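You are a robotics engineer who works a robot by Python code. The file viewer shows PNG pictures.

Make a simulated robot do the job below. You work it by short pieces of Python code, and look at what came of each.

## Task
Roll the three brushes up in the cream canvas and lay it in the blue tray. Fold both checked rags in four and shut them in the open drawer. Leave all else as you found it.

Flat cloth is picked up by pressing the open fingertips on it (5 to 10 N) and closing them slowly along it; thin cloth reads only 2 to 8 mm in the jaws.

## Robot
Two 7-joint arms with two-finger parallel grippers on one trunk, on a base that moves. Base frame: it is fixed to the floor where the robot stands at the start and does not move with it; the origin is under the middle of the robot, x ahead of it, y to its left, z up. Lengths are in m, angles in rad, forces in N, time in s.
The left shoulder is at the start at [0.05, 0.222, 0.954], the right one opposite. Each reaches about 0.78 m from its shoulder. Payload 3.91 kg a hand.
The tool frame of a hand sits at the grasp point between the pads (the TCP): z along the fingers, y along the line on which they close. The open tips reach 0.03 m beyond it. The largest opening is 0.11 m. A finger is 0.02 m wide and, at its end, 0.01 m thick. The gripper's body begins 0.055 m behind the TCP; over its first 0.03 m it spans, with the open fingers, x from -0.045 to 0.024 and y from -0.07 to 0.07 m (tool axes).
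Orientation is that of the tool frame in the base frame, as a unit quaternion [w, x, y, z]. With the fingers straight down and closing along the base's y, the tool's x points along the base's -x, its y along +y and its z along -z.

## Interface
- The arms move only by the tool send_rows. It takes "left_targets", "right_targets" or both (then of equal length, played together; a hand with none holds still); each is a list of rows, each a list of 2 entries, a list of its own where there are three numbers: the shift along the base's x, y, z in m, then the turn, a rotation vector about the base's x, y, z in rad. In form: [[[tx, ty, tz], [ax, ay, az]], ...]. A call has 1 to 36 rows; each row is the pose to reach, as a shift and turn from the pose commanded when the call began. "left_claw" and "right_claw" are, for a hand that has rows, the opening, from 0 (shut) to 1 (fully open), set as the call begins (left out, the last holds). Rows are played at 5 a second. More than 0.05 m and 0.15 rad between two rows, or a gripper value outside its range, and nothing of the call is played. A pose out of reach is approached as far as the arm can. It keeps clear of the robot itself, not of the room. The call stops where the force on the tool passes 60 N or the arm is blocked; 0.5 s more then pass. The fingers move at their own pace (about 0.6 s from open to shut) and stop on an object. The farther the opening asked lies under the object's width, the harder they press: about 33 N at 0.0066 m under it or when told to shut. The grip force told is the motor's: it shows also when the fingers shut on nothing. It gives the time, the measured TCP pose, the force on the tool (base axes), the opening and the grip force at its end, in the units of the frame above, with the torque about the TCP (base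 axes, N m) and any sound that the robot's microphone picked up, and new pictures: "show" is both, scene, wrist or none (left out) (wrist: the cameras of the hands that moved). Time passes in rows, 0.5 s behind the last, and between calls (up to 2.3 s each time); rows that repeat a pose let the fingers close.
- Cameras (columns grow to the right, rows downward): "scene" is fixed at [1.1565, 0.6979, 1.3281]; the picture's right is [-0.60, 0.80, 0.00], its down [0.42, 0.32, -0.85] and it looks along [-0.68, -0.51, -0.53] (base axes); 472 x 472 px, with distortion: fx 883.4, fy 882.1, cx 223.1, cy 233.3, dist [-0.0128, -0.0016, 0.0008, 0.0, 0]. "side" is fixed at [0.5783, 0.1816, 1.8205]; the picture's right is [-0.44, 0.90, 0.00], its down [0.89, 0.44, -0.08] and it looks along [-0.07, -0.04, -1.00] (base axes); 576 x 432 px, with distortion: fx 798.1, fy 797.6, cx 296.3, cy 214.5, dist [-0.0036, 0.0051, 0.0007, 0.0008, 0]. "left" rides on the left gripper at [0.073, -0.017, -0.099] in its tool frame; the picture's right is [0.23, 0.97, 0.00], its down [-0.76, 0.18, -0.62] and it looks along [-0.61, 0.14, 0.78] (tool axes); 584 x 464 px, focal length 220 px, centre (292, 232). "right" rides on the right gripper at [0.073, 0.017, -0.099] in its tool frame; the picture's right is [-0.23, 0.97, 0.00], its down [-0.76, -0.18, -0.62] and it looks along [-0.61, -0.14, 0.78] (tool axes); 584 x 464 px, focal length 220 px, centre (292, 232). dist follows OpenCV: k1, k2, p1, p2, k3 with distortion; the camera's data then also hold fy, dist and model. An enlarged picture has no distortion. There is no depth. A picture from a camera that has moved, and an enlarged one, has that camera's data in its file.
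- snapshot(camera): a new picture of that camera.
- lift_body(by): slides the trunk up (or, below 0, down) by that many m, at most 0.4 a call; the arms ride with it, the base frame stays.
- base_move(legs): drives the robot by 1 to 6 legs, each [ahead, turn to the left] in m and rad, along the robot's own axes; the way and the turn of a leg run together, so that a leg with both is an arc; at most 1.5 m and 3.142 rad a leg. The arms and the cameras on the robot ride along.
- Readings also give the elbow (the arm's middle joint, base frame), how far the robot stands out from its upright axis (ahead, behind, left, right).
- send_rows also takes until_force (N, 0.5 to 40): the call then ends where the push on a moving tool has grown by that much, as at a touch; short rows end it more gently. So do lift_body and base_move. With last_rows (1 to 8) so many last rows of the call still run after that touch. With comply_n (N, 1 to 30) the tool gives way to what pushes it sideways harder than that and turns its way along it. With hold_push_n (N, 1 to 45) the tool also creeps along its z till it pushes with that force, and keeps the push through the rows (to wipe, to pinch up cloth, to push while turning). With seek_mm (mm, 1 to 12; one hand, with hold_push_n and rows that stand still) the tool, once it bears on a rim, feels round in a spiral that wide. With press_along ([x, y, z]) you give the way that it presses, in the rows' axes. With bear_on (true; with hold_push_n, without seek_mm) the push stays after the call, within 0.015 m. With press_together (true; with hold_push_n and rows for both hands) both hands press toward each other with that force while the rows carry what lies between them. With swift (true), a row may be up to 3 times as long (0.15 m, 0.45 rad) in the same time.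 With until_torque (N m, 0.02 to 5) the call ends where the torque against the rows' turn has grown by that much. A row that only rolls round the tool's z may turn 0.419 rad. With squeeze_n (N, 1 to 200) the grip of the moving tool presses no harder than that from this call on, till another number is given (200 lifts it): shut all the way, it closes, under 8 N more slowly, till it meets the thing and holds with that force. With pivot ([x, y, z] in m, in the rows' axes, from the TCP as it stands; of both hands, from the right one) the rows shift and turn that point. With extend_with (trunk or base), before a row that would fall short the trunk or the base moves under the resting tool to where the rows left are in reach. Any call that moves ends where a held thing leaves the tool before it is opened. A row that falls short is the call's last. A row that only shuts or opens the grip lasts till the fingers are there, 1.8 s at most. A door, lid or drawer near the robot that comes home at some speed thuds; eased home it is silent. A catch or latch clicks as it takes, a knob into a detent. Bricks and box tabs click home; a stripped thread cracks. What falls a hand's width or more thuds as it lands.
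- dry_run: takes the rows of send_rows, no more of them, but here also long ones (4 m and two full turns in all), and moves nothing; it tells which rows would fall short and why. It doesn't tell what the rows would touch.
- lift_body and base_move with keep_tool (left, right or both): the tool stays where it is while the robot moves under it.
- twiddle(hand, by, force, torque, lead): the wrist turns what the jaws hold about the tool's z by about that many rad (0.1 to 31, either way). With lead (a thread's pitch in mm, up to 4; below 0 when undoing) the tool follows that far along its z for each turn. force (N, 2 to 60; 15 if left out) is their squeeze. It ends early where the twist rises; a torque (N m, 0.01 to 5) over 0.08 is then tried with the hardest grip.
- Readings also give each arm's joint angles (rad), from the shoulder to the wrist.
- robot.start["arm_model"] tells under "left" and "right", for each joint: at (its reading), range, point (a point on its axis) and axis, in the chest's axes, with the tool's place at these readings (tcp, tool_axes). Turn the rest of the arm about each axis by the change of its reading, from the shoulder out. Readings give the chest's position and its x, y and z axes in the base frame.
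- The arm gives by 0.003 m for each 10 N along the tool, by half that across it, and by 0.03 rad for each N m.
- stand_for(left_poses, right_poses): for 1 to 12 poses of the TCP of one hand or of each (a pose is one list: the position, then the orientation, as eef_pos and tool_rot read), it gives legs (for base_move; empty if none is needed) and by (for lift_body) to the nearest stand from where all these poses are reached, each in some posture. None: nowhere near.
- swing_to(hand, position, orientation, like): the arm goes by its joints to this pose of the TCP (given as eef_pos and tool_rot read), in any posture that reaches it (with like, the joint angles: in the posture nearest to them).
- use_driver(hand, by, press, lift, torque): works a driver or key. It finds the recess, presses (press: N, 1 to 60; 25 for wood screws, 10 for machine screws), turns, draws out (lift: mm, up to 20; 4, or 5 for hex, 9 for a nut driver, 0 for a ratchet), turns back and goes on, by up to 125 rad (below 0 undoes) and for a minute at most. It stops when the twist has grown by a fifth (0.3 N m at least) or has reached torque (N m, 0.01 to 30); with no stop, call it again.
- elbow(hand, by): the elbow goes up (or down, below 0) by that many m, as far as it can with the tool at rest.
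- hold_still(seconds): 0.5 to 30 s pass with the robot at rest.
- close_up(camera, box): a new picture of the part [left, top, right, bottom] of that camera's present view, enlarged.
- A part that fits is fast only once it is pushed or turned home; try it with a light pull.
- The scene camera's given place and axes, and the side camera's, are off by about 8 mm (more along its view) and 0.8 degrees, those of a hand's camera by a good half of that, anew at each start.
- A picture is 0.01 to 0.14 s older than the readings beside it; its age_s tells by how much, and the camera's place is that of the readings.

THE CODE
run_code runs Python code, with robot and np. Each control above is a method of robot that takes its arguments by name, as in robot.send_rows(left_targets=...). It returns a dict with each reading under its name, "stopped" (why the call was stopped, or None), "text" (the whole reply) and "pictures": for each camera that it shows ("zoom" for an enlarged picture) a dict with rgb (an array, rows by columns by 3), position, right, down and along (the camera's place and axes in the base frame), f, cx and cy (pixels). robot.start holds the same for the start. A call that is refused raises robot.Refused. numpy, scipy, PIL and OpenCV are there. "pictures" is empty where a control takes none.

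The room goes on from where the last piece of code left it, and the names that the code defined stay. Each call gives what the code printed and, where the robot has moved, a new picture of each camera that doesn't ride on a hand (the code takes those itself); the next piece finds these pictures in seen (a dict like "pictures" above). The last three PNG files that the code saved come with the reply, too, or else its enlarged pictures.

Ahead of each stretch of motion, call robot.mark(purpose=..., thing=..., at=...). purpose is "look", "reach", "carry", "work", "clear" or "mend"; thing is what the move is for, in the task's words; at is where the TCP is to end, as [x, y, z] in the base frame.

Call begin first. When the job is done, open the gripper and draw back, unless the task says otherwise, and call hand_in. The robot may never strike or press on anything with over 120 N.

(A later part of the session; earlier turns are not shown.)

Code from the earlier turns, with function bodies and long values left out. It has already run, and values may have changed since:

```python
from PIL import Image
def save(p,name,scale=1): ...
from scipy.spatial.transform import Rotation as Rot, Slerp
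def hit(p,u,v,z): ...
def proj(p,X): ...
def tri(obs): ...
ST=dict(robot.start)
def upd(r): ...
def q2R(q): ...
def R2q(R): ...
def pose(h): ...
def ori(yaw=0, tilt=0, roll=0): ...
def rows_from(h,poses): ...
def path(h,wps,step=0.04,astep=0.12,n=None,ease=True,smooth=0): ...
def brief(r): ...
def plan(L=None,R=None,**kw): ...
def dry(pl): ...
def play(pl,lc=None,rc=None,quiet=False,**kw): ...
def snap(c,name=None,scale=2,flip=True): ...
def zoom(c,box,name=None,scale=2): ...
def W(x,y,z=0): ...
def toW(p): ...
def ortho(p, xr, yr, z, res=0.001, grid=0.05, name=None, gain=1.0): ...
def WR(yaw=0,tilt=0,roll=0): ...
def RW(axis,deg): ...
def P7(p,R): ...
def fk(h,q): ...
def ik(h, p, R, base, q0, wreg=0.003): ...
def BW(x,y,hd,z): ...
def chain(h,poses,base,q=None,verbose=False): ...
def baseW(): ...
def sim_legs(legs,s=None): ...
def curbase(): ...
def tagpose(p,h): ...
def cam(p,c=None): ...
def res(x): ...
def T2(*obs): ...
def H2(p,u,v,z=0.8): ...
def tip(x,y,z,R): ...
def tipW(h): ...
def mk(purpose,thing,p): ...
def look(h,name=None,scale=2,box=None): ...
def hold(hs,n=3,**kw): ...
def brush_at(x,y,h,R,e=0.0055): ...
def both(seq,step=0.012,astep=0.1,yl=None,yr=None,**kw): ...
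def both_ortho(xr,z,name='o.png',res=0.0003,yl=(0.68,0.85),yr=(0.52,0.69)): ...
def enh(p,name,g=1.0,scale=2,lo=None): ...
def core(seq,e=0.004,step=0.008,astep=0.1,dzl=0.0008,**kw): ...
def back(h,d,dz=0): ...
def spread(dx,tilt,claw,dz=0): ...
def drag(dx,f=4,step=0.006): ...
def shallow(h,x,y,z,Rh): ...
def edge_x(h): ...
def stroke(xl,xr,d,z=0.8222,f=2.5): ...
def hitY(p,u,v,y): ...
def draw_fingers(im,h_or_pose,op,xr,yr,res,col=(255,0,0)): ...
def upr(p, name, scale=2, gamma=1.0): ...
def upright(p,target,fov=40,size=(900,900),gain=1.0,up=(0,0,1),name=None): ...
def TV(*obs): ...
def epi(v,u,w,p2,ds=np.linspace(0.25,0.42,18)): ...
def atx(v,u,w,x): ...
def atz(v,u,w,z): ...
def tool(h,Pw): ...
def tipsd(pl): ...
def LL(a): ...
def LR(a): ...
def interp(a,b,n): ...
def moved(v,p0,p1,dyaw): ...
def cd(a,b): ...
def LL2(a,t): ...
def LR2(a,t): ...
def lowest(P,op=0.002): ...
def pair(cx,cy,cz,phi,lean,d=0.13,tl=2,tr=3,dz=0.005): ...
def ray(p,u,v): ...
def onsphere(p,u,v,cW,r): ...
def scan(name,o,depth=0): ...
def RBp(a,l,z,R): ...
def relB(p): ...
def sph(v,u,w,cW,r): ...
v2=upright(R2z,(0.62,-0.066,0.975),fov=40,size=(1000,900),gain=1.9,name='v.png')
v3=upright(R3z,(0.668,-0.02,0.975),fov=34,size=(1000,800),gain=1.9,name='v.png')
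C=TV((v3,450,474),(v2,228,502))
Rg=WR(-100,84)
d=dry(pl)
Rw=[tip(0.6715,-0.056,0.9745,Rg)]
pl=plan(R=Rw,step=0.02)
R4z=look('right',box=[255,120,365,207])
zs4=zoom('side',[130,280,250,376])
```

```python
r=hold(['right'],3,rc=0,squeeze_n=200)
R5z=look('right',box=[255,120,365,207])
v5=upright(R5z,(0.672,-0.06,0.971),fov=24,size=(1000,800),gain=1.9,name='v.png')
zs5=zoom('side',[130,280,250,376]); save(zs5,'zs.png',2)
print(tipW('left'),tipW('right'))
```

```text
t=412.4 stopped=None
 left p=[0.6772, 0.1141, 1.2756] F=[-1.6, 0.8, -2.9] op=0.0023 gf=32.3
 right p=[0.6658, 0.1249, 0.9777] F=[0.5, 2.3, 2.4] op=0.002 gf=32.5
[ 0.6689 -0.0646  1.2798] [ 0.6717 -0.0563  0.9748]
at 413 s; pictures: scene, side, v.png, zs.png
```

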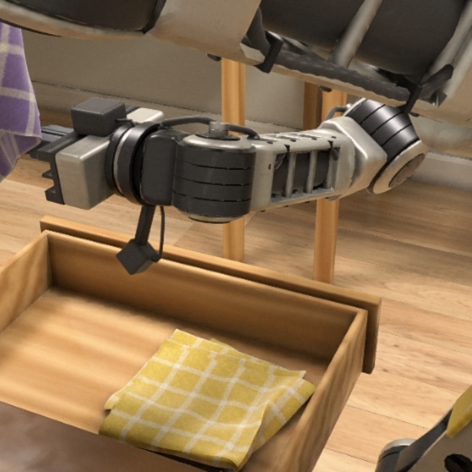

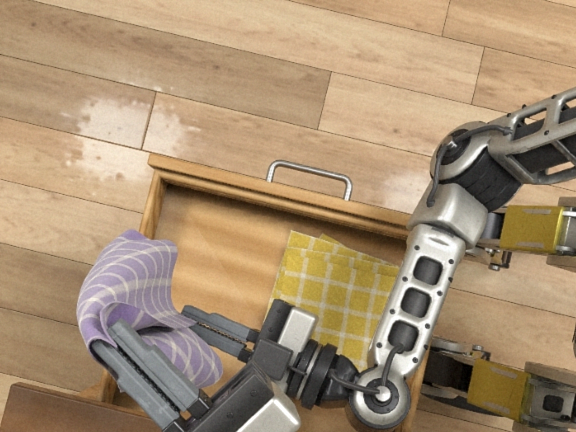

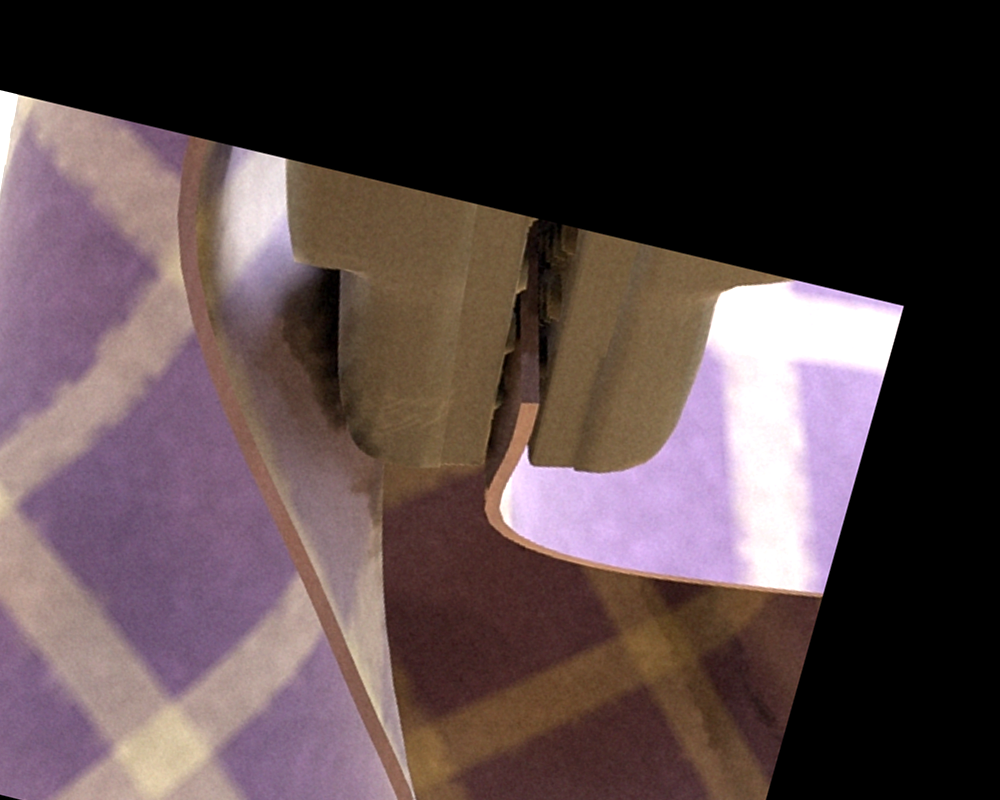

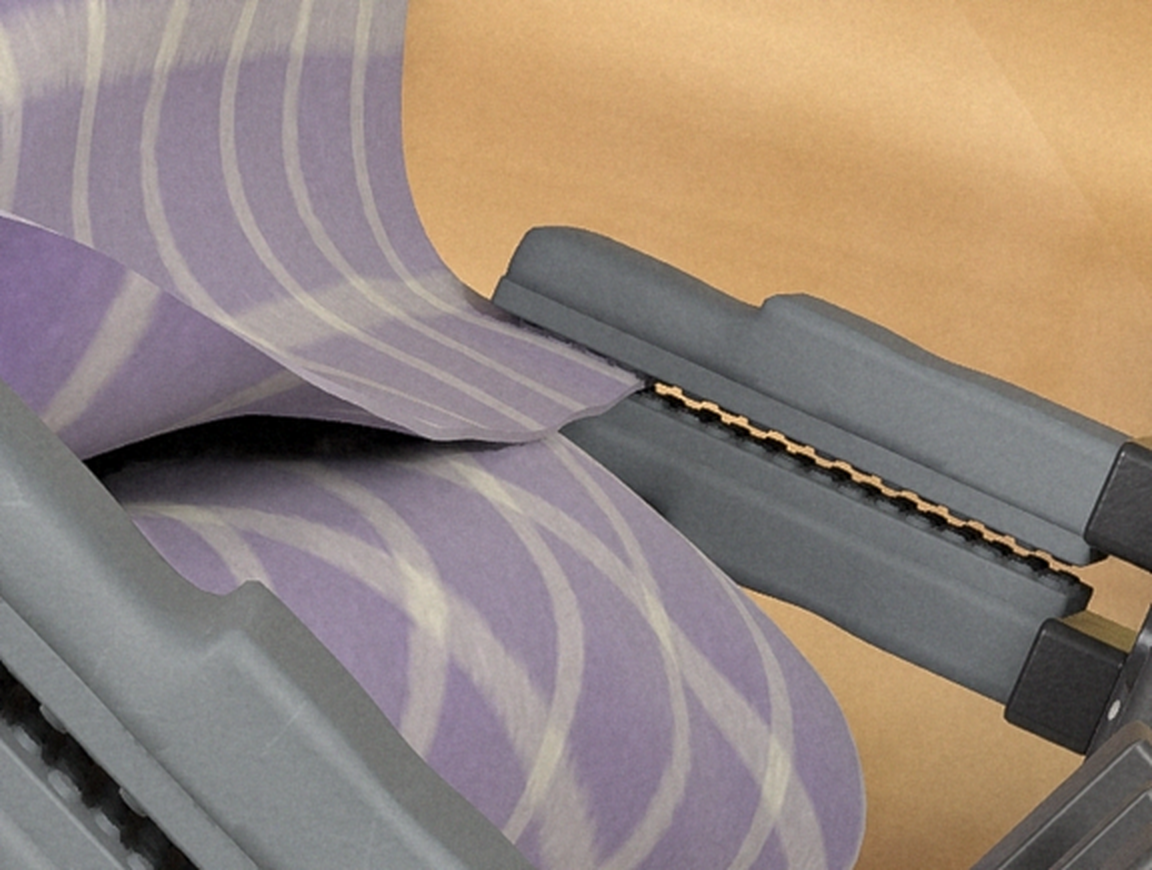

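```python
hd=baseW()[2]; Rh=Rot.from_rotvec([0,0,hd])
RL0=Rh.inv()*pose('left')[1]; RR0=Rh.inv()*pose('right')[1]
RL1=LL2(25,14); RR1=LR2(25,-4)
a0=relB(tipW('left')); b0=relB(tipW('right')); print(a0,b0)
Lw=[];Rw=[]
sl=Slerp([0,1],Rot.concatenate([RL0,RL1])); sr=Slerp([0,1],Rot.concatenate([RR0,RR1]))
for s,(ca,cl,cz),th,dd in [(0.25,(0.48,0.06,1.155),66,0.29),(0.5,(0.445,0.03,1.18),43,0.285),(0.75,(0.40,0.01,1.18),20,0.292),(1.0,(0.36,0.0,1.16),-3.6,0.303)]:
    u=np.array([0.03*s,np.cos(np.radians(th)),np.sin(np.radians(th))]); u/=np.linalg.norm(u)
    a=np.array([ca,cl,cz])+u*dd/2; b=np.array([ca,cl,cz])-u*dd/2
    Lw.append(RBp(*a,sl(s))); Rw.append(RBp(*b,sr(s))); print(a.round(3),b.round(3))
pl=plan(L=Lw,R=Rw,step=0.035,astep=0.12,smooth=1)
print(len(pl['left']),dry(pl)['text'][:400]); print(tipsd(pl))
print(chain('left',pl['left'][::4]+[pl['left'][-1]],curbase(),verbose=True)[0])
print(chain('right',pl['right'][::4]+[pl['right'][-1]],curbase(),verbose=True)[0])
```

```text
[0.5017 0.0903 1.2798] [0.4935 0.0931 0.9748]
[0.481 0.119 1.287] [0.479 0.001 1.023]
[0.447 0.134 1.277] [ 0.443 -0.074  1.083]
[0.403 0.147 1.23 ] [ 0.397 -0.127  1.13 ]
[0.365 0.151 1.15 ] [ 0.355 -0.151  1.17 ]
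DRY every row is in reach
21 every row is in reach
[0.301, 0.295, 0.291, 0.289, 0.288, 0.286, 0.284, 0.282, 0.282, 0.283, 0.283, 0.282, 0.283, 0.285, 0.288, 0.29, 0.29, 0.291, 0.295, 0.3, 0.303]
[ 2.44  0.98 -2.15  2.27  0.04 -0.61 -1.09] 0 elbow [1.0369 0.266  1.2843]
[ 2.67  0.92 -2.15  2.31  0.67 -0.8  -1.07] 0 elbow [1.0261 0.2917 1.3203]
[ 2.77  0.86 -2.06  2.26  1.23 -0.99 -1.  ] 0 elbow [1.0135 0.3063 1.3434]
[ 2.8   0.84 -2.01  2.19  1.62 -1.15 -0.85] 0 elbow [1.0091 0.3116 1.3504]
[ 2.78  0.88 -2.02  2.18  1.9  -1.22 -0.65] 0 elbow [1.0167 0.3099 1.3412]
[ 2.72  0.96 -2.08  2.22  2.05 -1.2  -0.46] 0 elbow [1.0323 0.3047 1.3188]
[ 2.72  0.96 -2.08  2.22  2.05 -1.2  -0.46] 0 elbow [1.0323 0.3047 1.3188]
[0, 0, 0, 0, 0, 0, 0]
[ 0.59 -0.18 -1.22  1.62 -0.92 -1.59  1.15] 0 elbow [0.4261 0.2201 0.9167]
[ 0.68  0.09 -1.1   2.09 -0.49 -1.71  0.64] 0 elbow [0.3469 0.1924 0.9271]
[ 0.63  0.01 -0.69  2.35 -0.21 -1.95 -0.09] 0 elbow [0.3652 0.1988 0.922 ]
[ 1.41  0.6  -0.96  2.39  0.96 -1.95  0.41] 0 elbow [0.2011 0.1316 1.1246]
[ 1.72  0.71 -1.    2.28  1.47 -1.95  0.15] 0 elbow [0.1745 0.1525 1.2005]
[ 2.03  0.72 -1.21  2.15  1.79 -1.95 -0.11] 0 elbow [0.172  0.1775 1.2649]
[ 2.03  0.72 -1.21  2.15  1.79 -1.95 -0.11] 0 elbow [0.1719 0.1777 1.2651]
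[0, 0, 0, 0, 0, 0, 0]
at 416 s; pictures: scene, side
```

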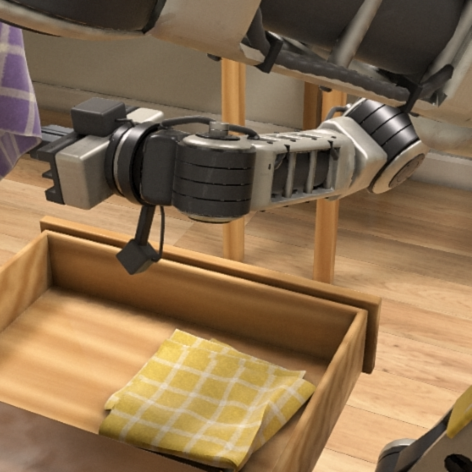

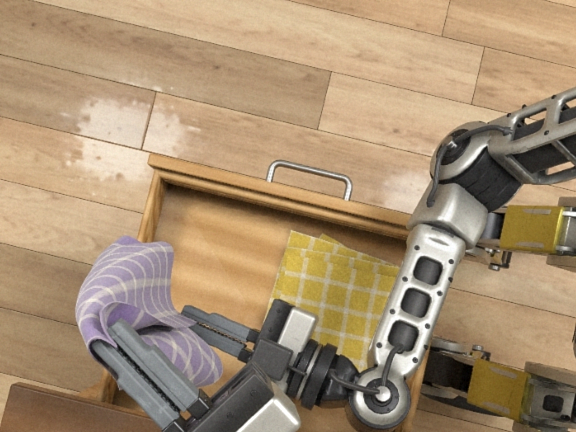

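```python
mk('work','purple checked rag',Rw[-1][0])
r=play(pl)
print(tipW('left'),tipW('right'),toW(ST['left_elbow']),toW(ST['right_elbow']),ST['stands out'])
pl_=look('left','l.png'); pr_=look('right'); enh(pr_,'r.png',0.7)
```

```text
t=421.9 stopped=None
 left p=[0.6986, 0.2483, 1.1772] F=[0.5, 0.4, -0.9] op=0.0022 gf=32.9
 right p=[0.3972, 0.1869, 1.1967] F=[-1.4, -0.3, 0.6] op=0.002 gf=33.0
[0.7291 0.0738 1.1508] [0.4267 0.0809 1.1696] [1.0409 0.2848 1.294 ] [0.1641 0.2373 1.329 ] [0.38, 0.29, 0.53, 0.47]
at 423 s; pictures: scene, side, l.png, r.png
```

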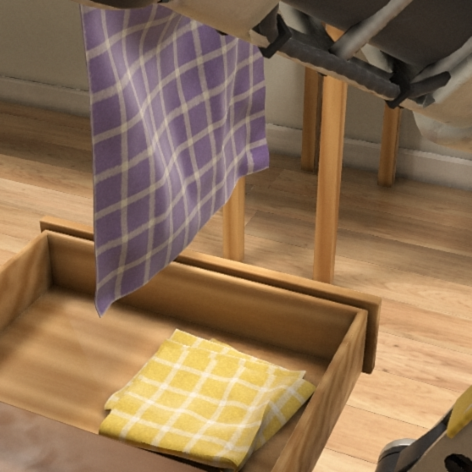

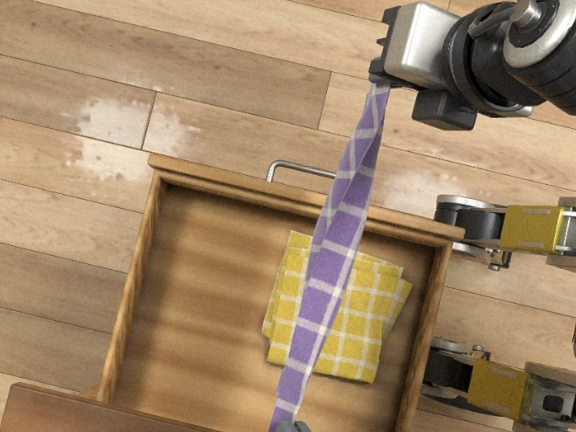

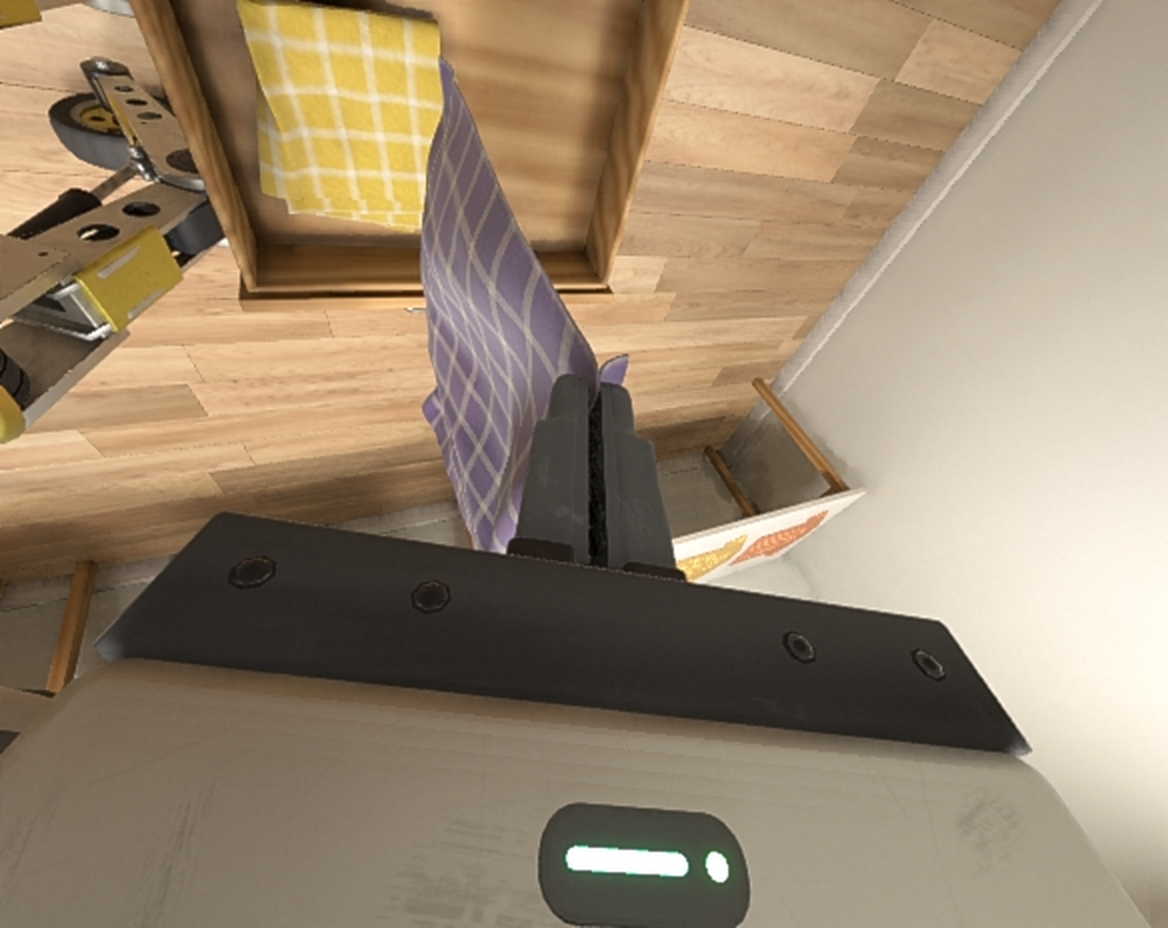

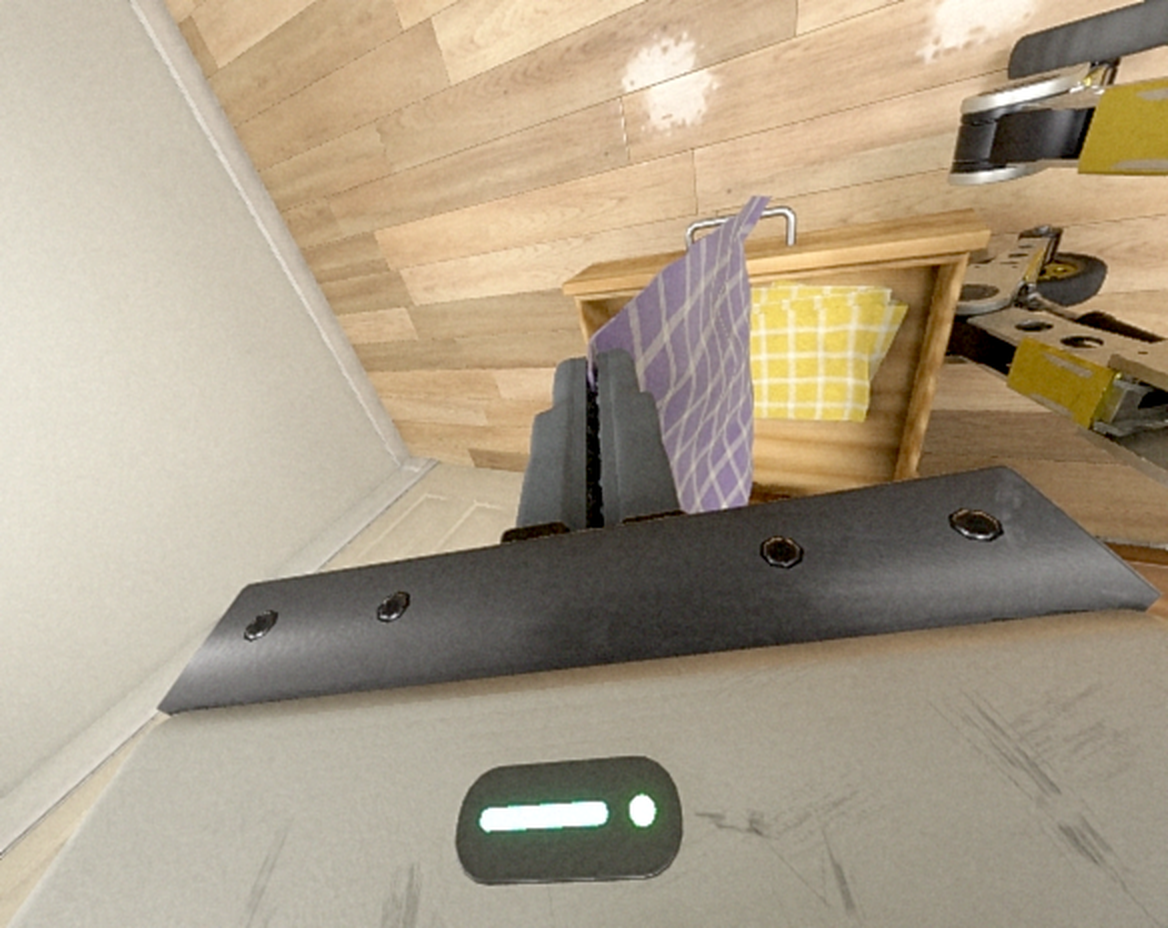

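```python
sc=snap('scene')
bl=TV((pl_,443,58),(sc,101,317)); br=TV((pr_,769,197),(sc,269,167)); print(bl,br,np.linalg.norm(bl[0]-br[0]))
print(relB(bl[0]),relB(br[0]),relB(tipW('left')),relB(tipW('right')))
legs=[[-0.36,0],[0.1225,np.pi/2-0.005]]
print(sim_legs(legs)[-1])
mk('carry','purple checked rag',W(1.01,0.57,1.19))
r=upd(robot.base_move(legs=legs)); brief(r)
print(baseW(),np.degrees(baseW()[2]),tipW('left'),tipW('right'),ST['chest position'])
pl_=look('left','l.png'); pr_=look('right'); enh(pr_,'r.png',0.7)
```

```text
(array([0.7426, 0.0603, 0.8435]), array([ 1.5, -0.9,  2.6, -0.2])) (array([0.425 , 0.093 , 0.8535]), array([ 1.1, -0.6, -1.4, -0.3])) 0.31943551774967044
[0.3773 0.1647 0.8435] [ 0.3428 -0.1528  0.8535] [0.3638 0.1512 1.1508] [ 0.355  -0.1511  1.1696]
[0.6521 0.7189 0.0006]
t=430.7 stopped=None
 left p=[0.7768, 1.0887, 1.1773] F=[-2.0, -0.8, -0.8] op=0.0022 gf=32.4
 right p=[0.8452, 0.7895, 1.1963] F=[1.2, -1.5, 2.2] op=0.002 gf=32.8
(np.float64(0.6543850434063765), np.float64(0.7183384682488018), np.float64(0.027852526492731483)) 1.5958322168098271 [1.0127 0.8807 1.1509] [1.0128 0.5791 1.1692] [0.4757, 0.847, 1.1542]
at 431 s; pictures: scene, side, l.png, r.png
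```

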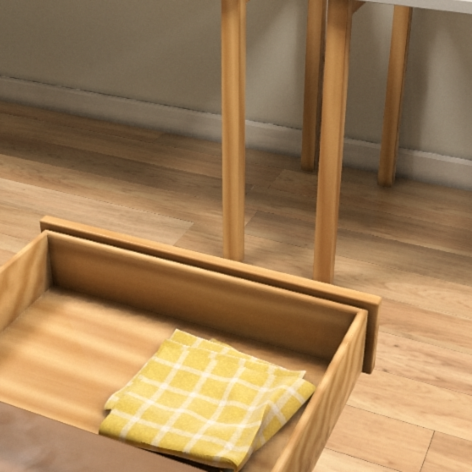

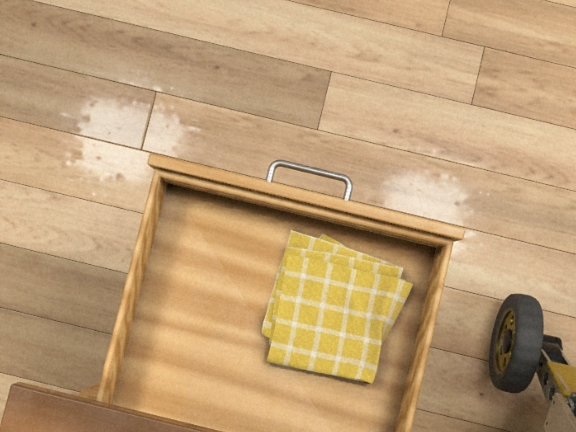

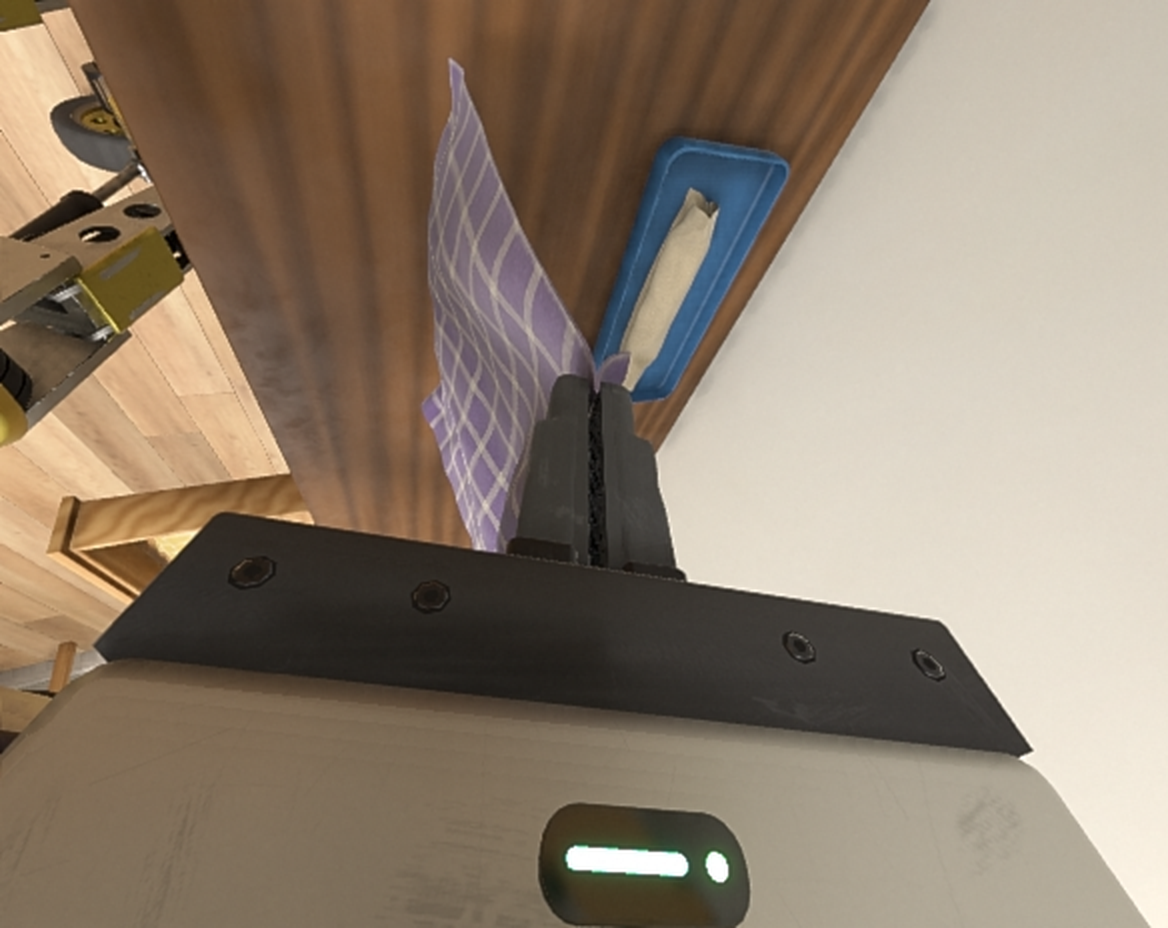

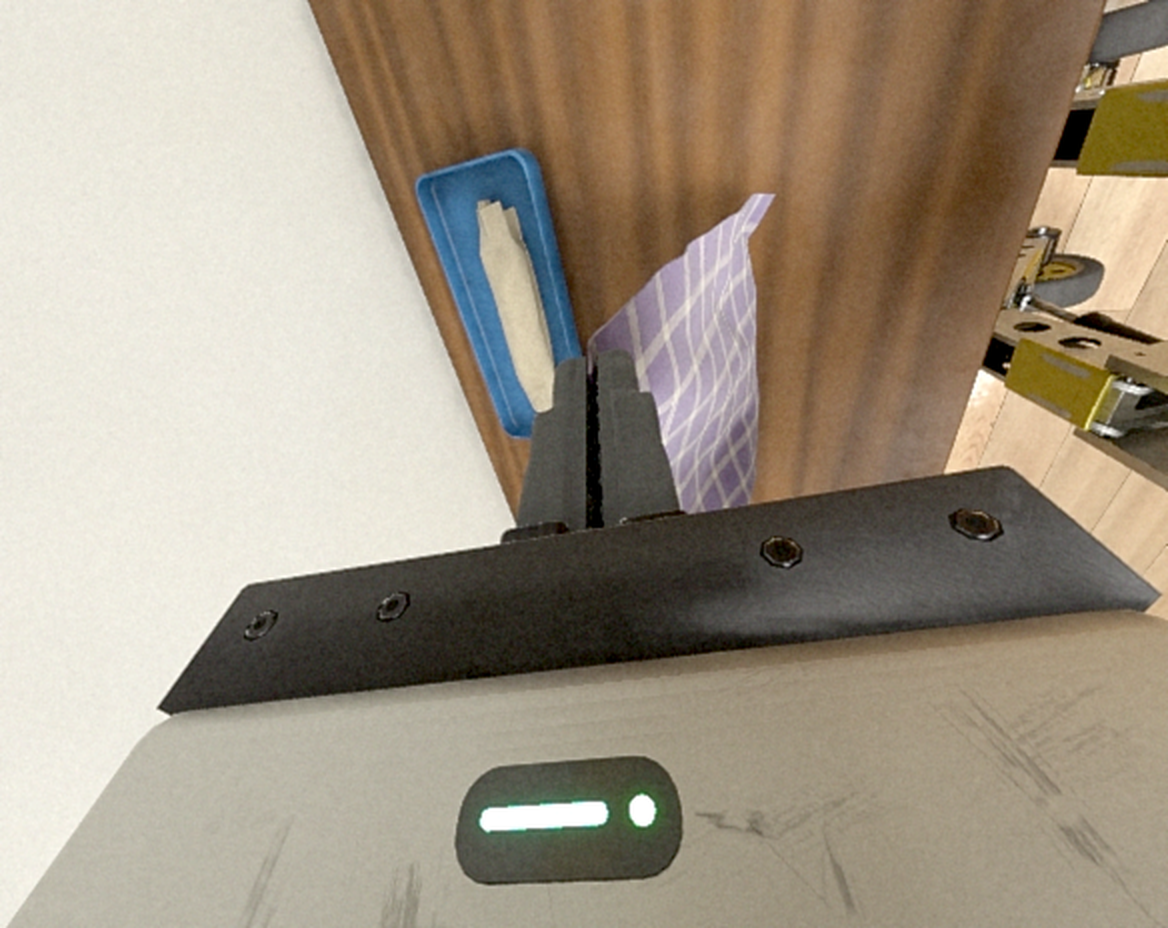

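```python
yl,yr_=0.879,0.575
Lw=[tip(0.988,yl,1.116,LL2(25,14)),tip(1.02,yl,1.098,LL2(24,14)),tip(1.09,yl,1.069,LL2(20,14)),tip(1.20,yl,0.952,LL2(12,14))]
Rw=[tip(0.988,yr_,1.127,LR2(25,-4)),tip(1.02,yr_,1.109,LR2(24,-4)),tip(1.09,yr_,1.080,LR2(20,-4)),tip(1.20,yr_,0.963,LR2(12,-4))]
pl=plan(L=Lw,R=Rw,step=0.022,smooth=0.6)
d=dry(pl); assert 'every row' in d['text']
print(len(pl['left']),tipsd(pl)[::3])
mk('work','purple checked rag',Lw[-1][0])
r=play(pl)
pl_=look('left','l.png'); pr_=look('right'); enh(pr_,'r.png',0.7)
xr,yr=(0.95,1.30),(0.50,0.96)
a=ortho(cam(pl_),xr,yr,0.802,0.0006,0.05,None,1.1); b=ortho(cam(pr_),xr,yr,0.802,0.0006,0.05,None,1.6)
Image.fromarray(np.hstack([a,b])).save('o.png')
```

```text
DRY every row is in reach
16 [0.303, 0.304, 0.304, 0.304, 0.304, 0.304]
t=435.9 stopped=None
 left p=[0.9664, 1.1306, 0.9796] F=[-2.3, -0.2, -0.8] op=0.0022 gf=32.4
 right p=[1.0347, 0.8296, 0.9918] F=[-0.3, 0.3, 1.8] op=0.002 gf=33.1
at 436 s; pictures: scene, side, l.png, r.png, o.png
```

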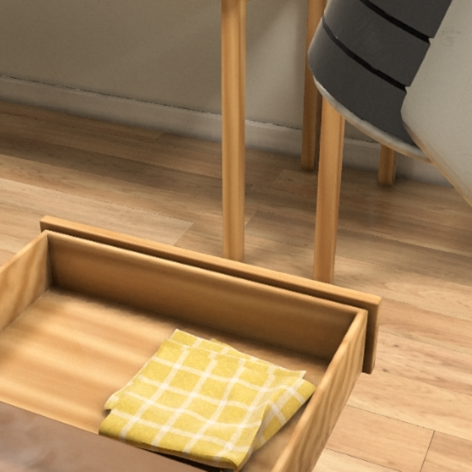

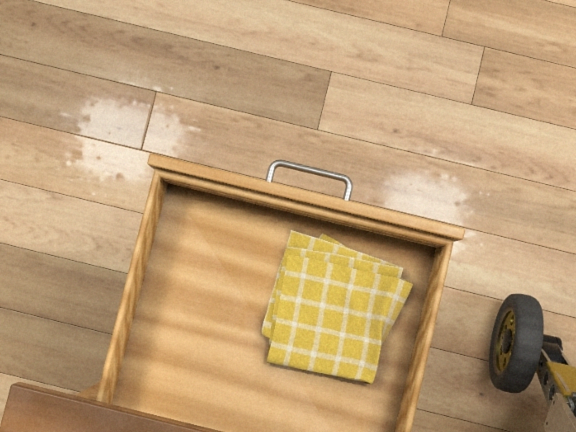

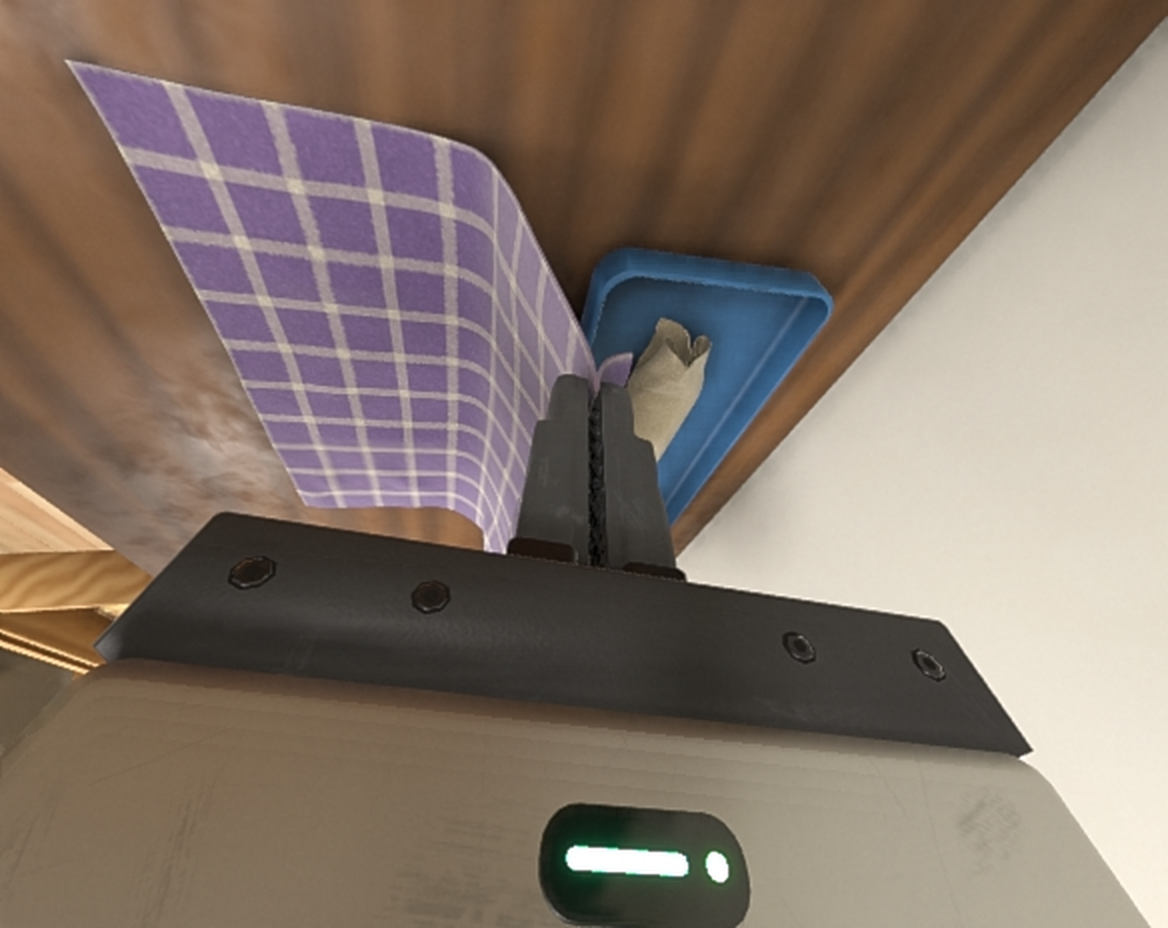

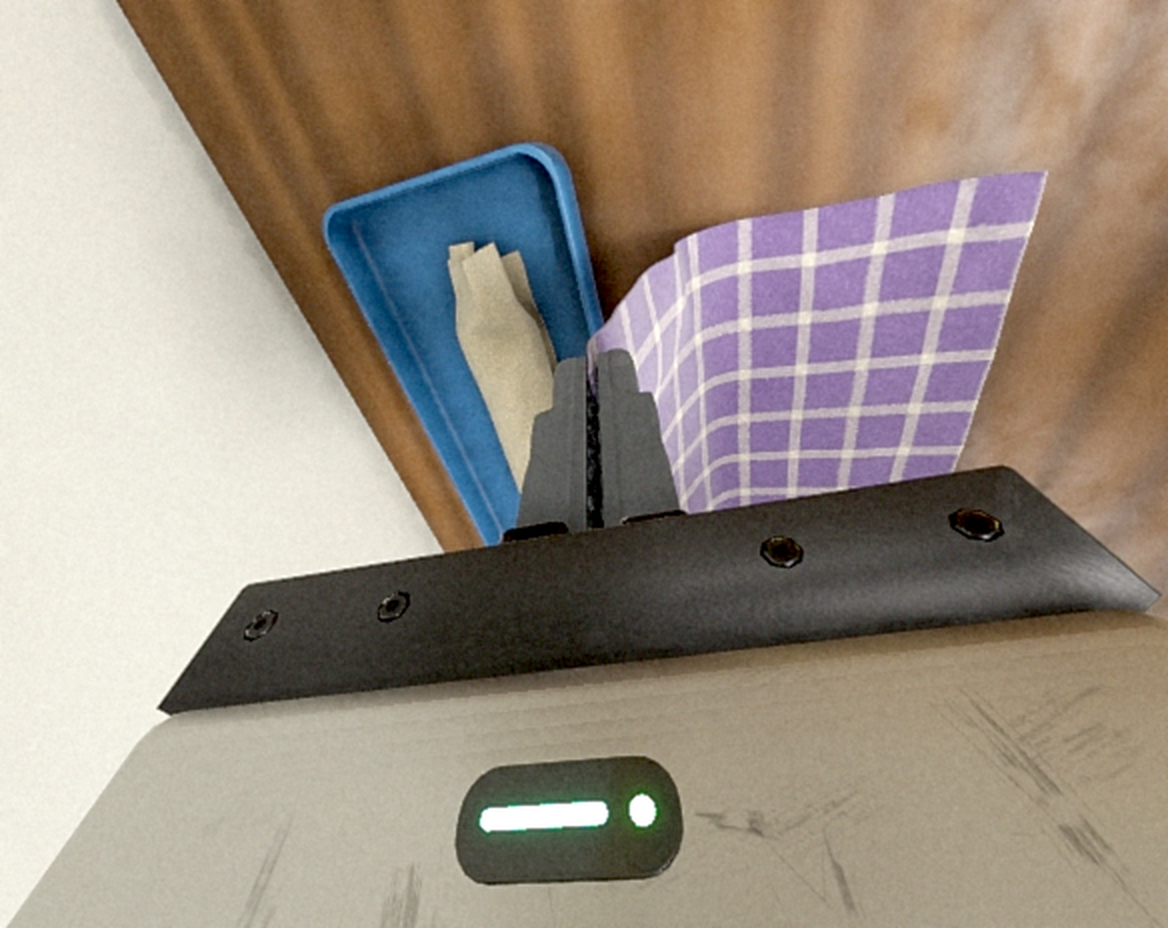

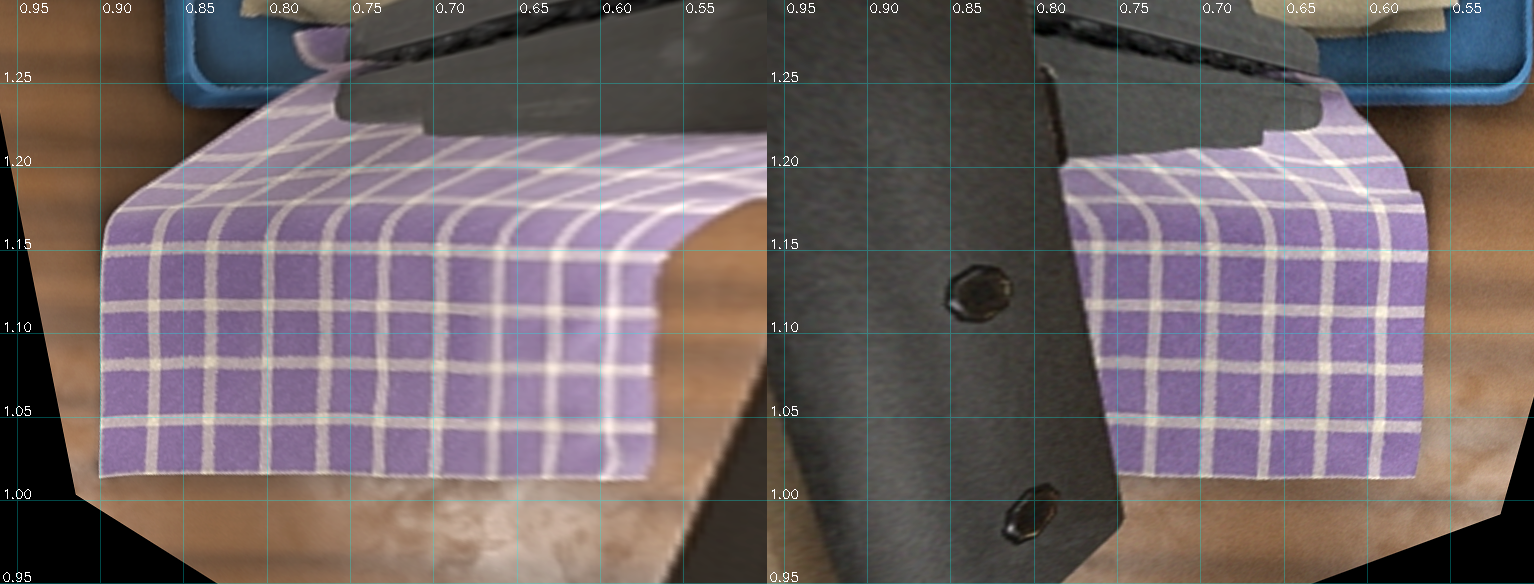

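```python
Lw=[tip(1.166,0.881,0.915,LL2(19,14)),tip(1.108,0.883,0.863,LL2(28,14)),tip(1.062,0.884,0.817,LL2(33,14))]
Rw=[tip(1.156,0.577,0.924,LR2(20,-4)),tip(1.090,0.580,0.867,LR2(30,-4)),tip(1.044,0.581,0.815,LR2(36,-4))]
pl=plan(L=Lw,R=Rw,step=0.022,smooth=0.6)
d=dry(pl); assert 'every row' in d['text']
print(len(pl['left']),tipsd(pl)[::3],lowest(Lw[-1]),lowest(Rw[-1]))
mk('work','purple checked rag',Lw[-1][0])
r=play(pl)
pl_=look('left','l.png'); pr_=look('right'); enh(pr_,'r.png',0.7)
xr,yr=(0.96,1.26),(0.50,0.96)
a=ortho(cam(pl_),xr,yr,0.804,0.0006,0.05,None,1.1); b=ortho(cam(pr_),xr,yr,0.804,0.0006,0.05,None,1.6)
Image.fromarray(np.hstack([a,b])).save('o.png')
```

```text
DRY every row is in reach
12 [0.304, 0.304, 0.304, 0.304] (np.float64(0.843), np.float64(0.811), np.float64(0.882)) (np.float64(0.84), np.float64(0.81), np.float64(0.902))
t=439.2 stopped=None
 left p=[0.8205, 1.1015, 0.8421] F=[-1.6, 0.5, -0.6] op=0.0022 gf=32.5
 right p=[0.8707, 0.7973, 0.8395] F=[-0.4, -0.7, 3.1] op=0.002 gf=33.0
at 439 s; pictures: scene, side, l.png, r.png, o.png
```

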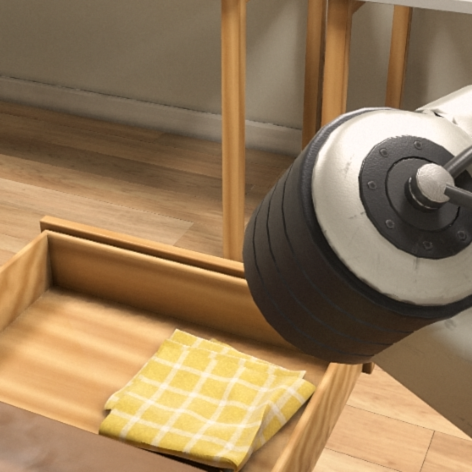

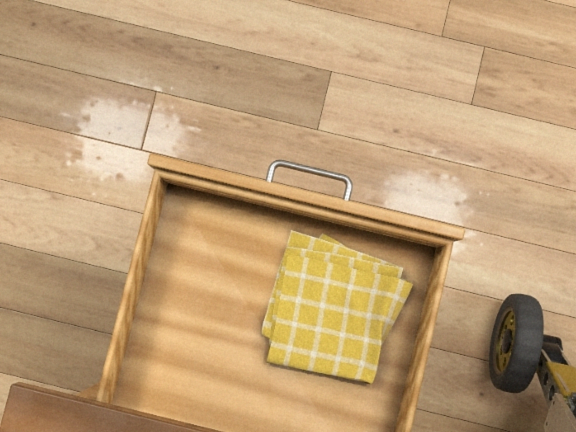

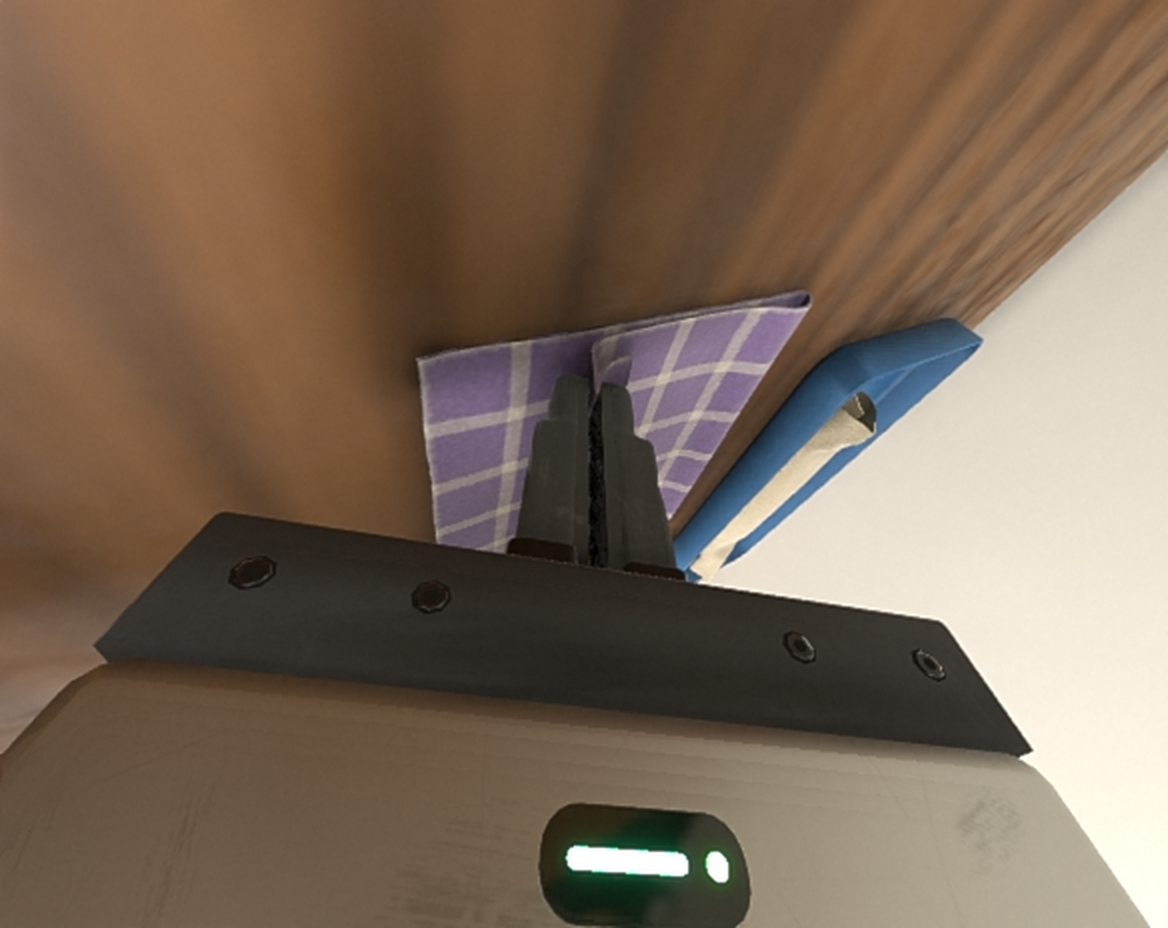

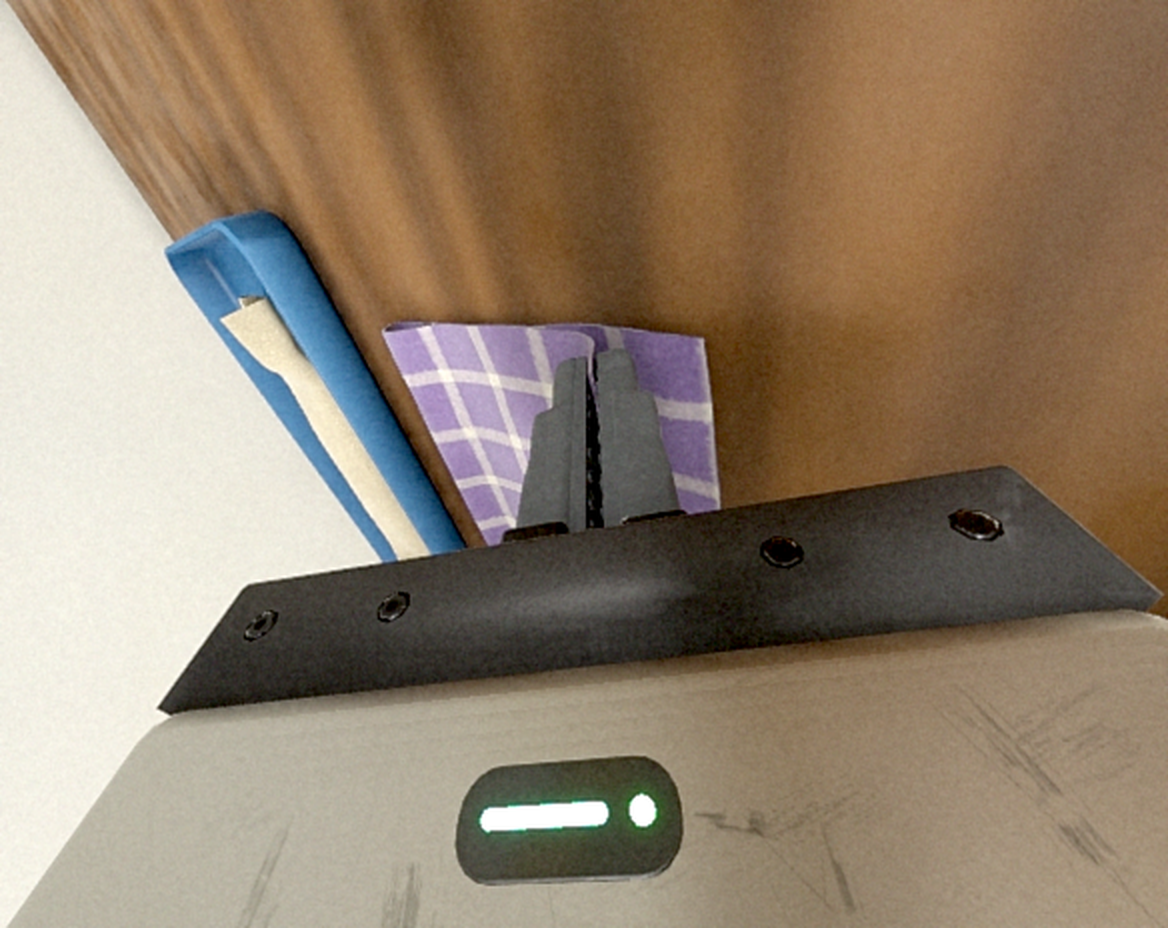

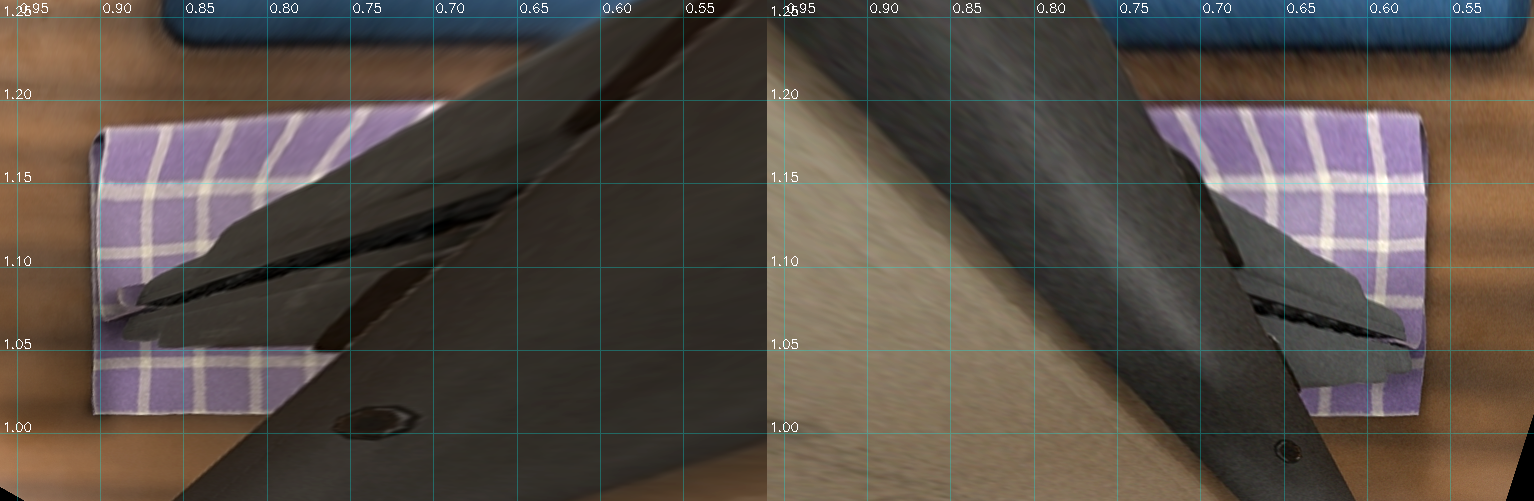

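```python
Lw=[tip(1.10,0.884,0.858,LL2(30,14)),tip(1.155,0.884,0.885,LL2(27,14)),tip(1.115,0.884,0.852,LL2(30,14)),tip(1.076,0.884,0.817,LL2(33,14))]
Rw=[tip(1.082,0.581,0.862,LR2(32,-4)),tip(1.14,0.581,0.897,LR2(29,-4)),tip(1.096,0.581,0.858,LR2(32,-4)),tip(1.051,0.581,0.815,LR2(36,-4))]
pl=plan(L=Lw,R=Rw,step=0.025,smooth=0.4)
d=dry(pl); assert 'every row' in d['text']
print(len(pl['left']),tipsd(pl)[::3])
mk('mend','purple checked rag',Lw[-1][0])
r=play(pl)
pl_=look('left',box=[190,130,420,312]); pr_=look('right',box=[170,130,400,312])
xr,yr=(0.98,1.24),(0.53,0.93)
a=ortho(cam(pl_),xr,(0.73,0.93),0.804,0.0003,0.02,None,1.1); b=ortho(cam(pr_),xr,(0.53,0.73),0.804,0.0003,0.02,None,1.6)
Image.fromarray(np.hstack([a,b])).save('o.png'); enh(pl_,'l.png',0.8)
```

```text
DRY every row is in reach
12 [0.303, 0.303, 0.304, 0.304]
t=442.0 stopped=None
 left p=[0.8348, 1.1062, 0.8415] F=[-2.2, 0.2, -0.9] op=0.0022 gf=32.1
 right p=[0.8772, 0.7994, 0.8395] F=[0.5, -1.0, 1.6] op=0.002 gf=33.1
at 442 s; pictures: scene, side, o.png, l.png
```

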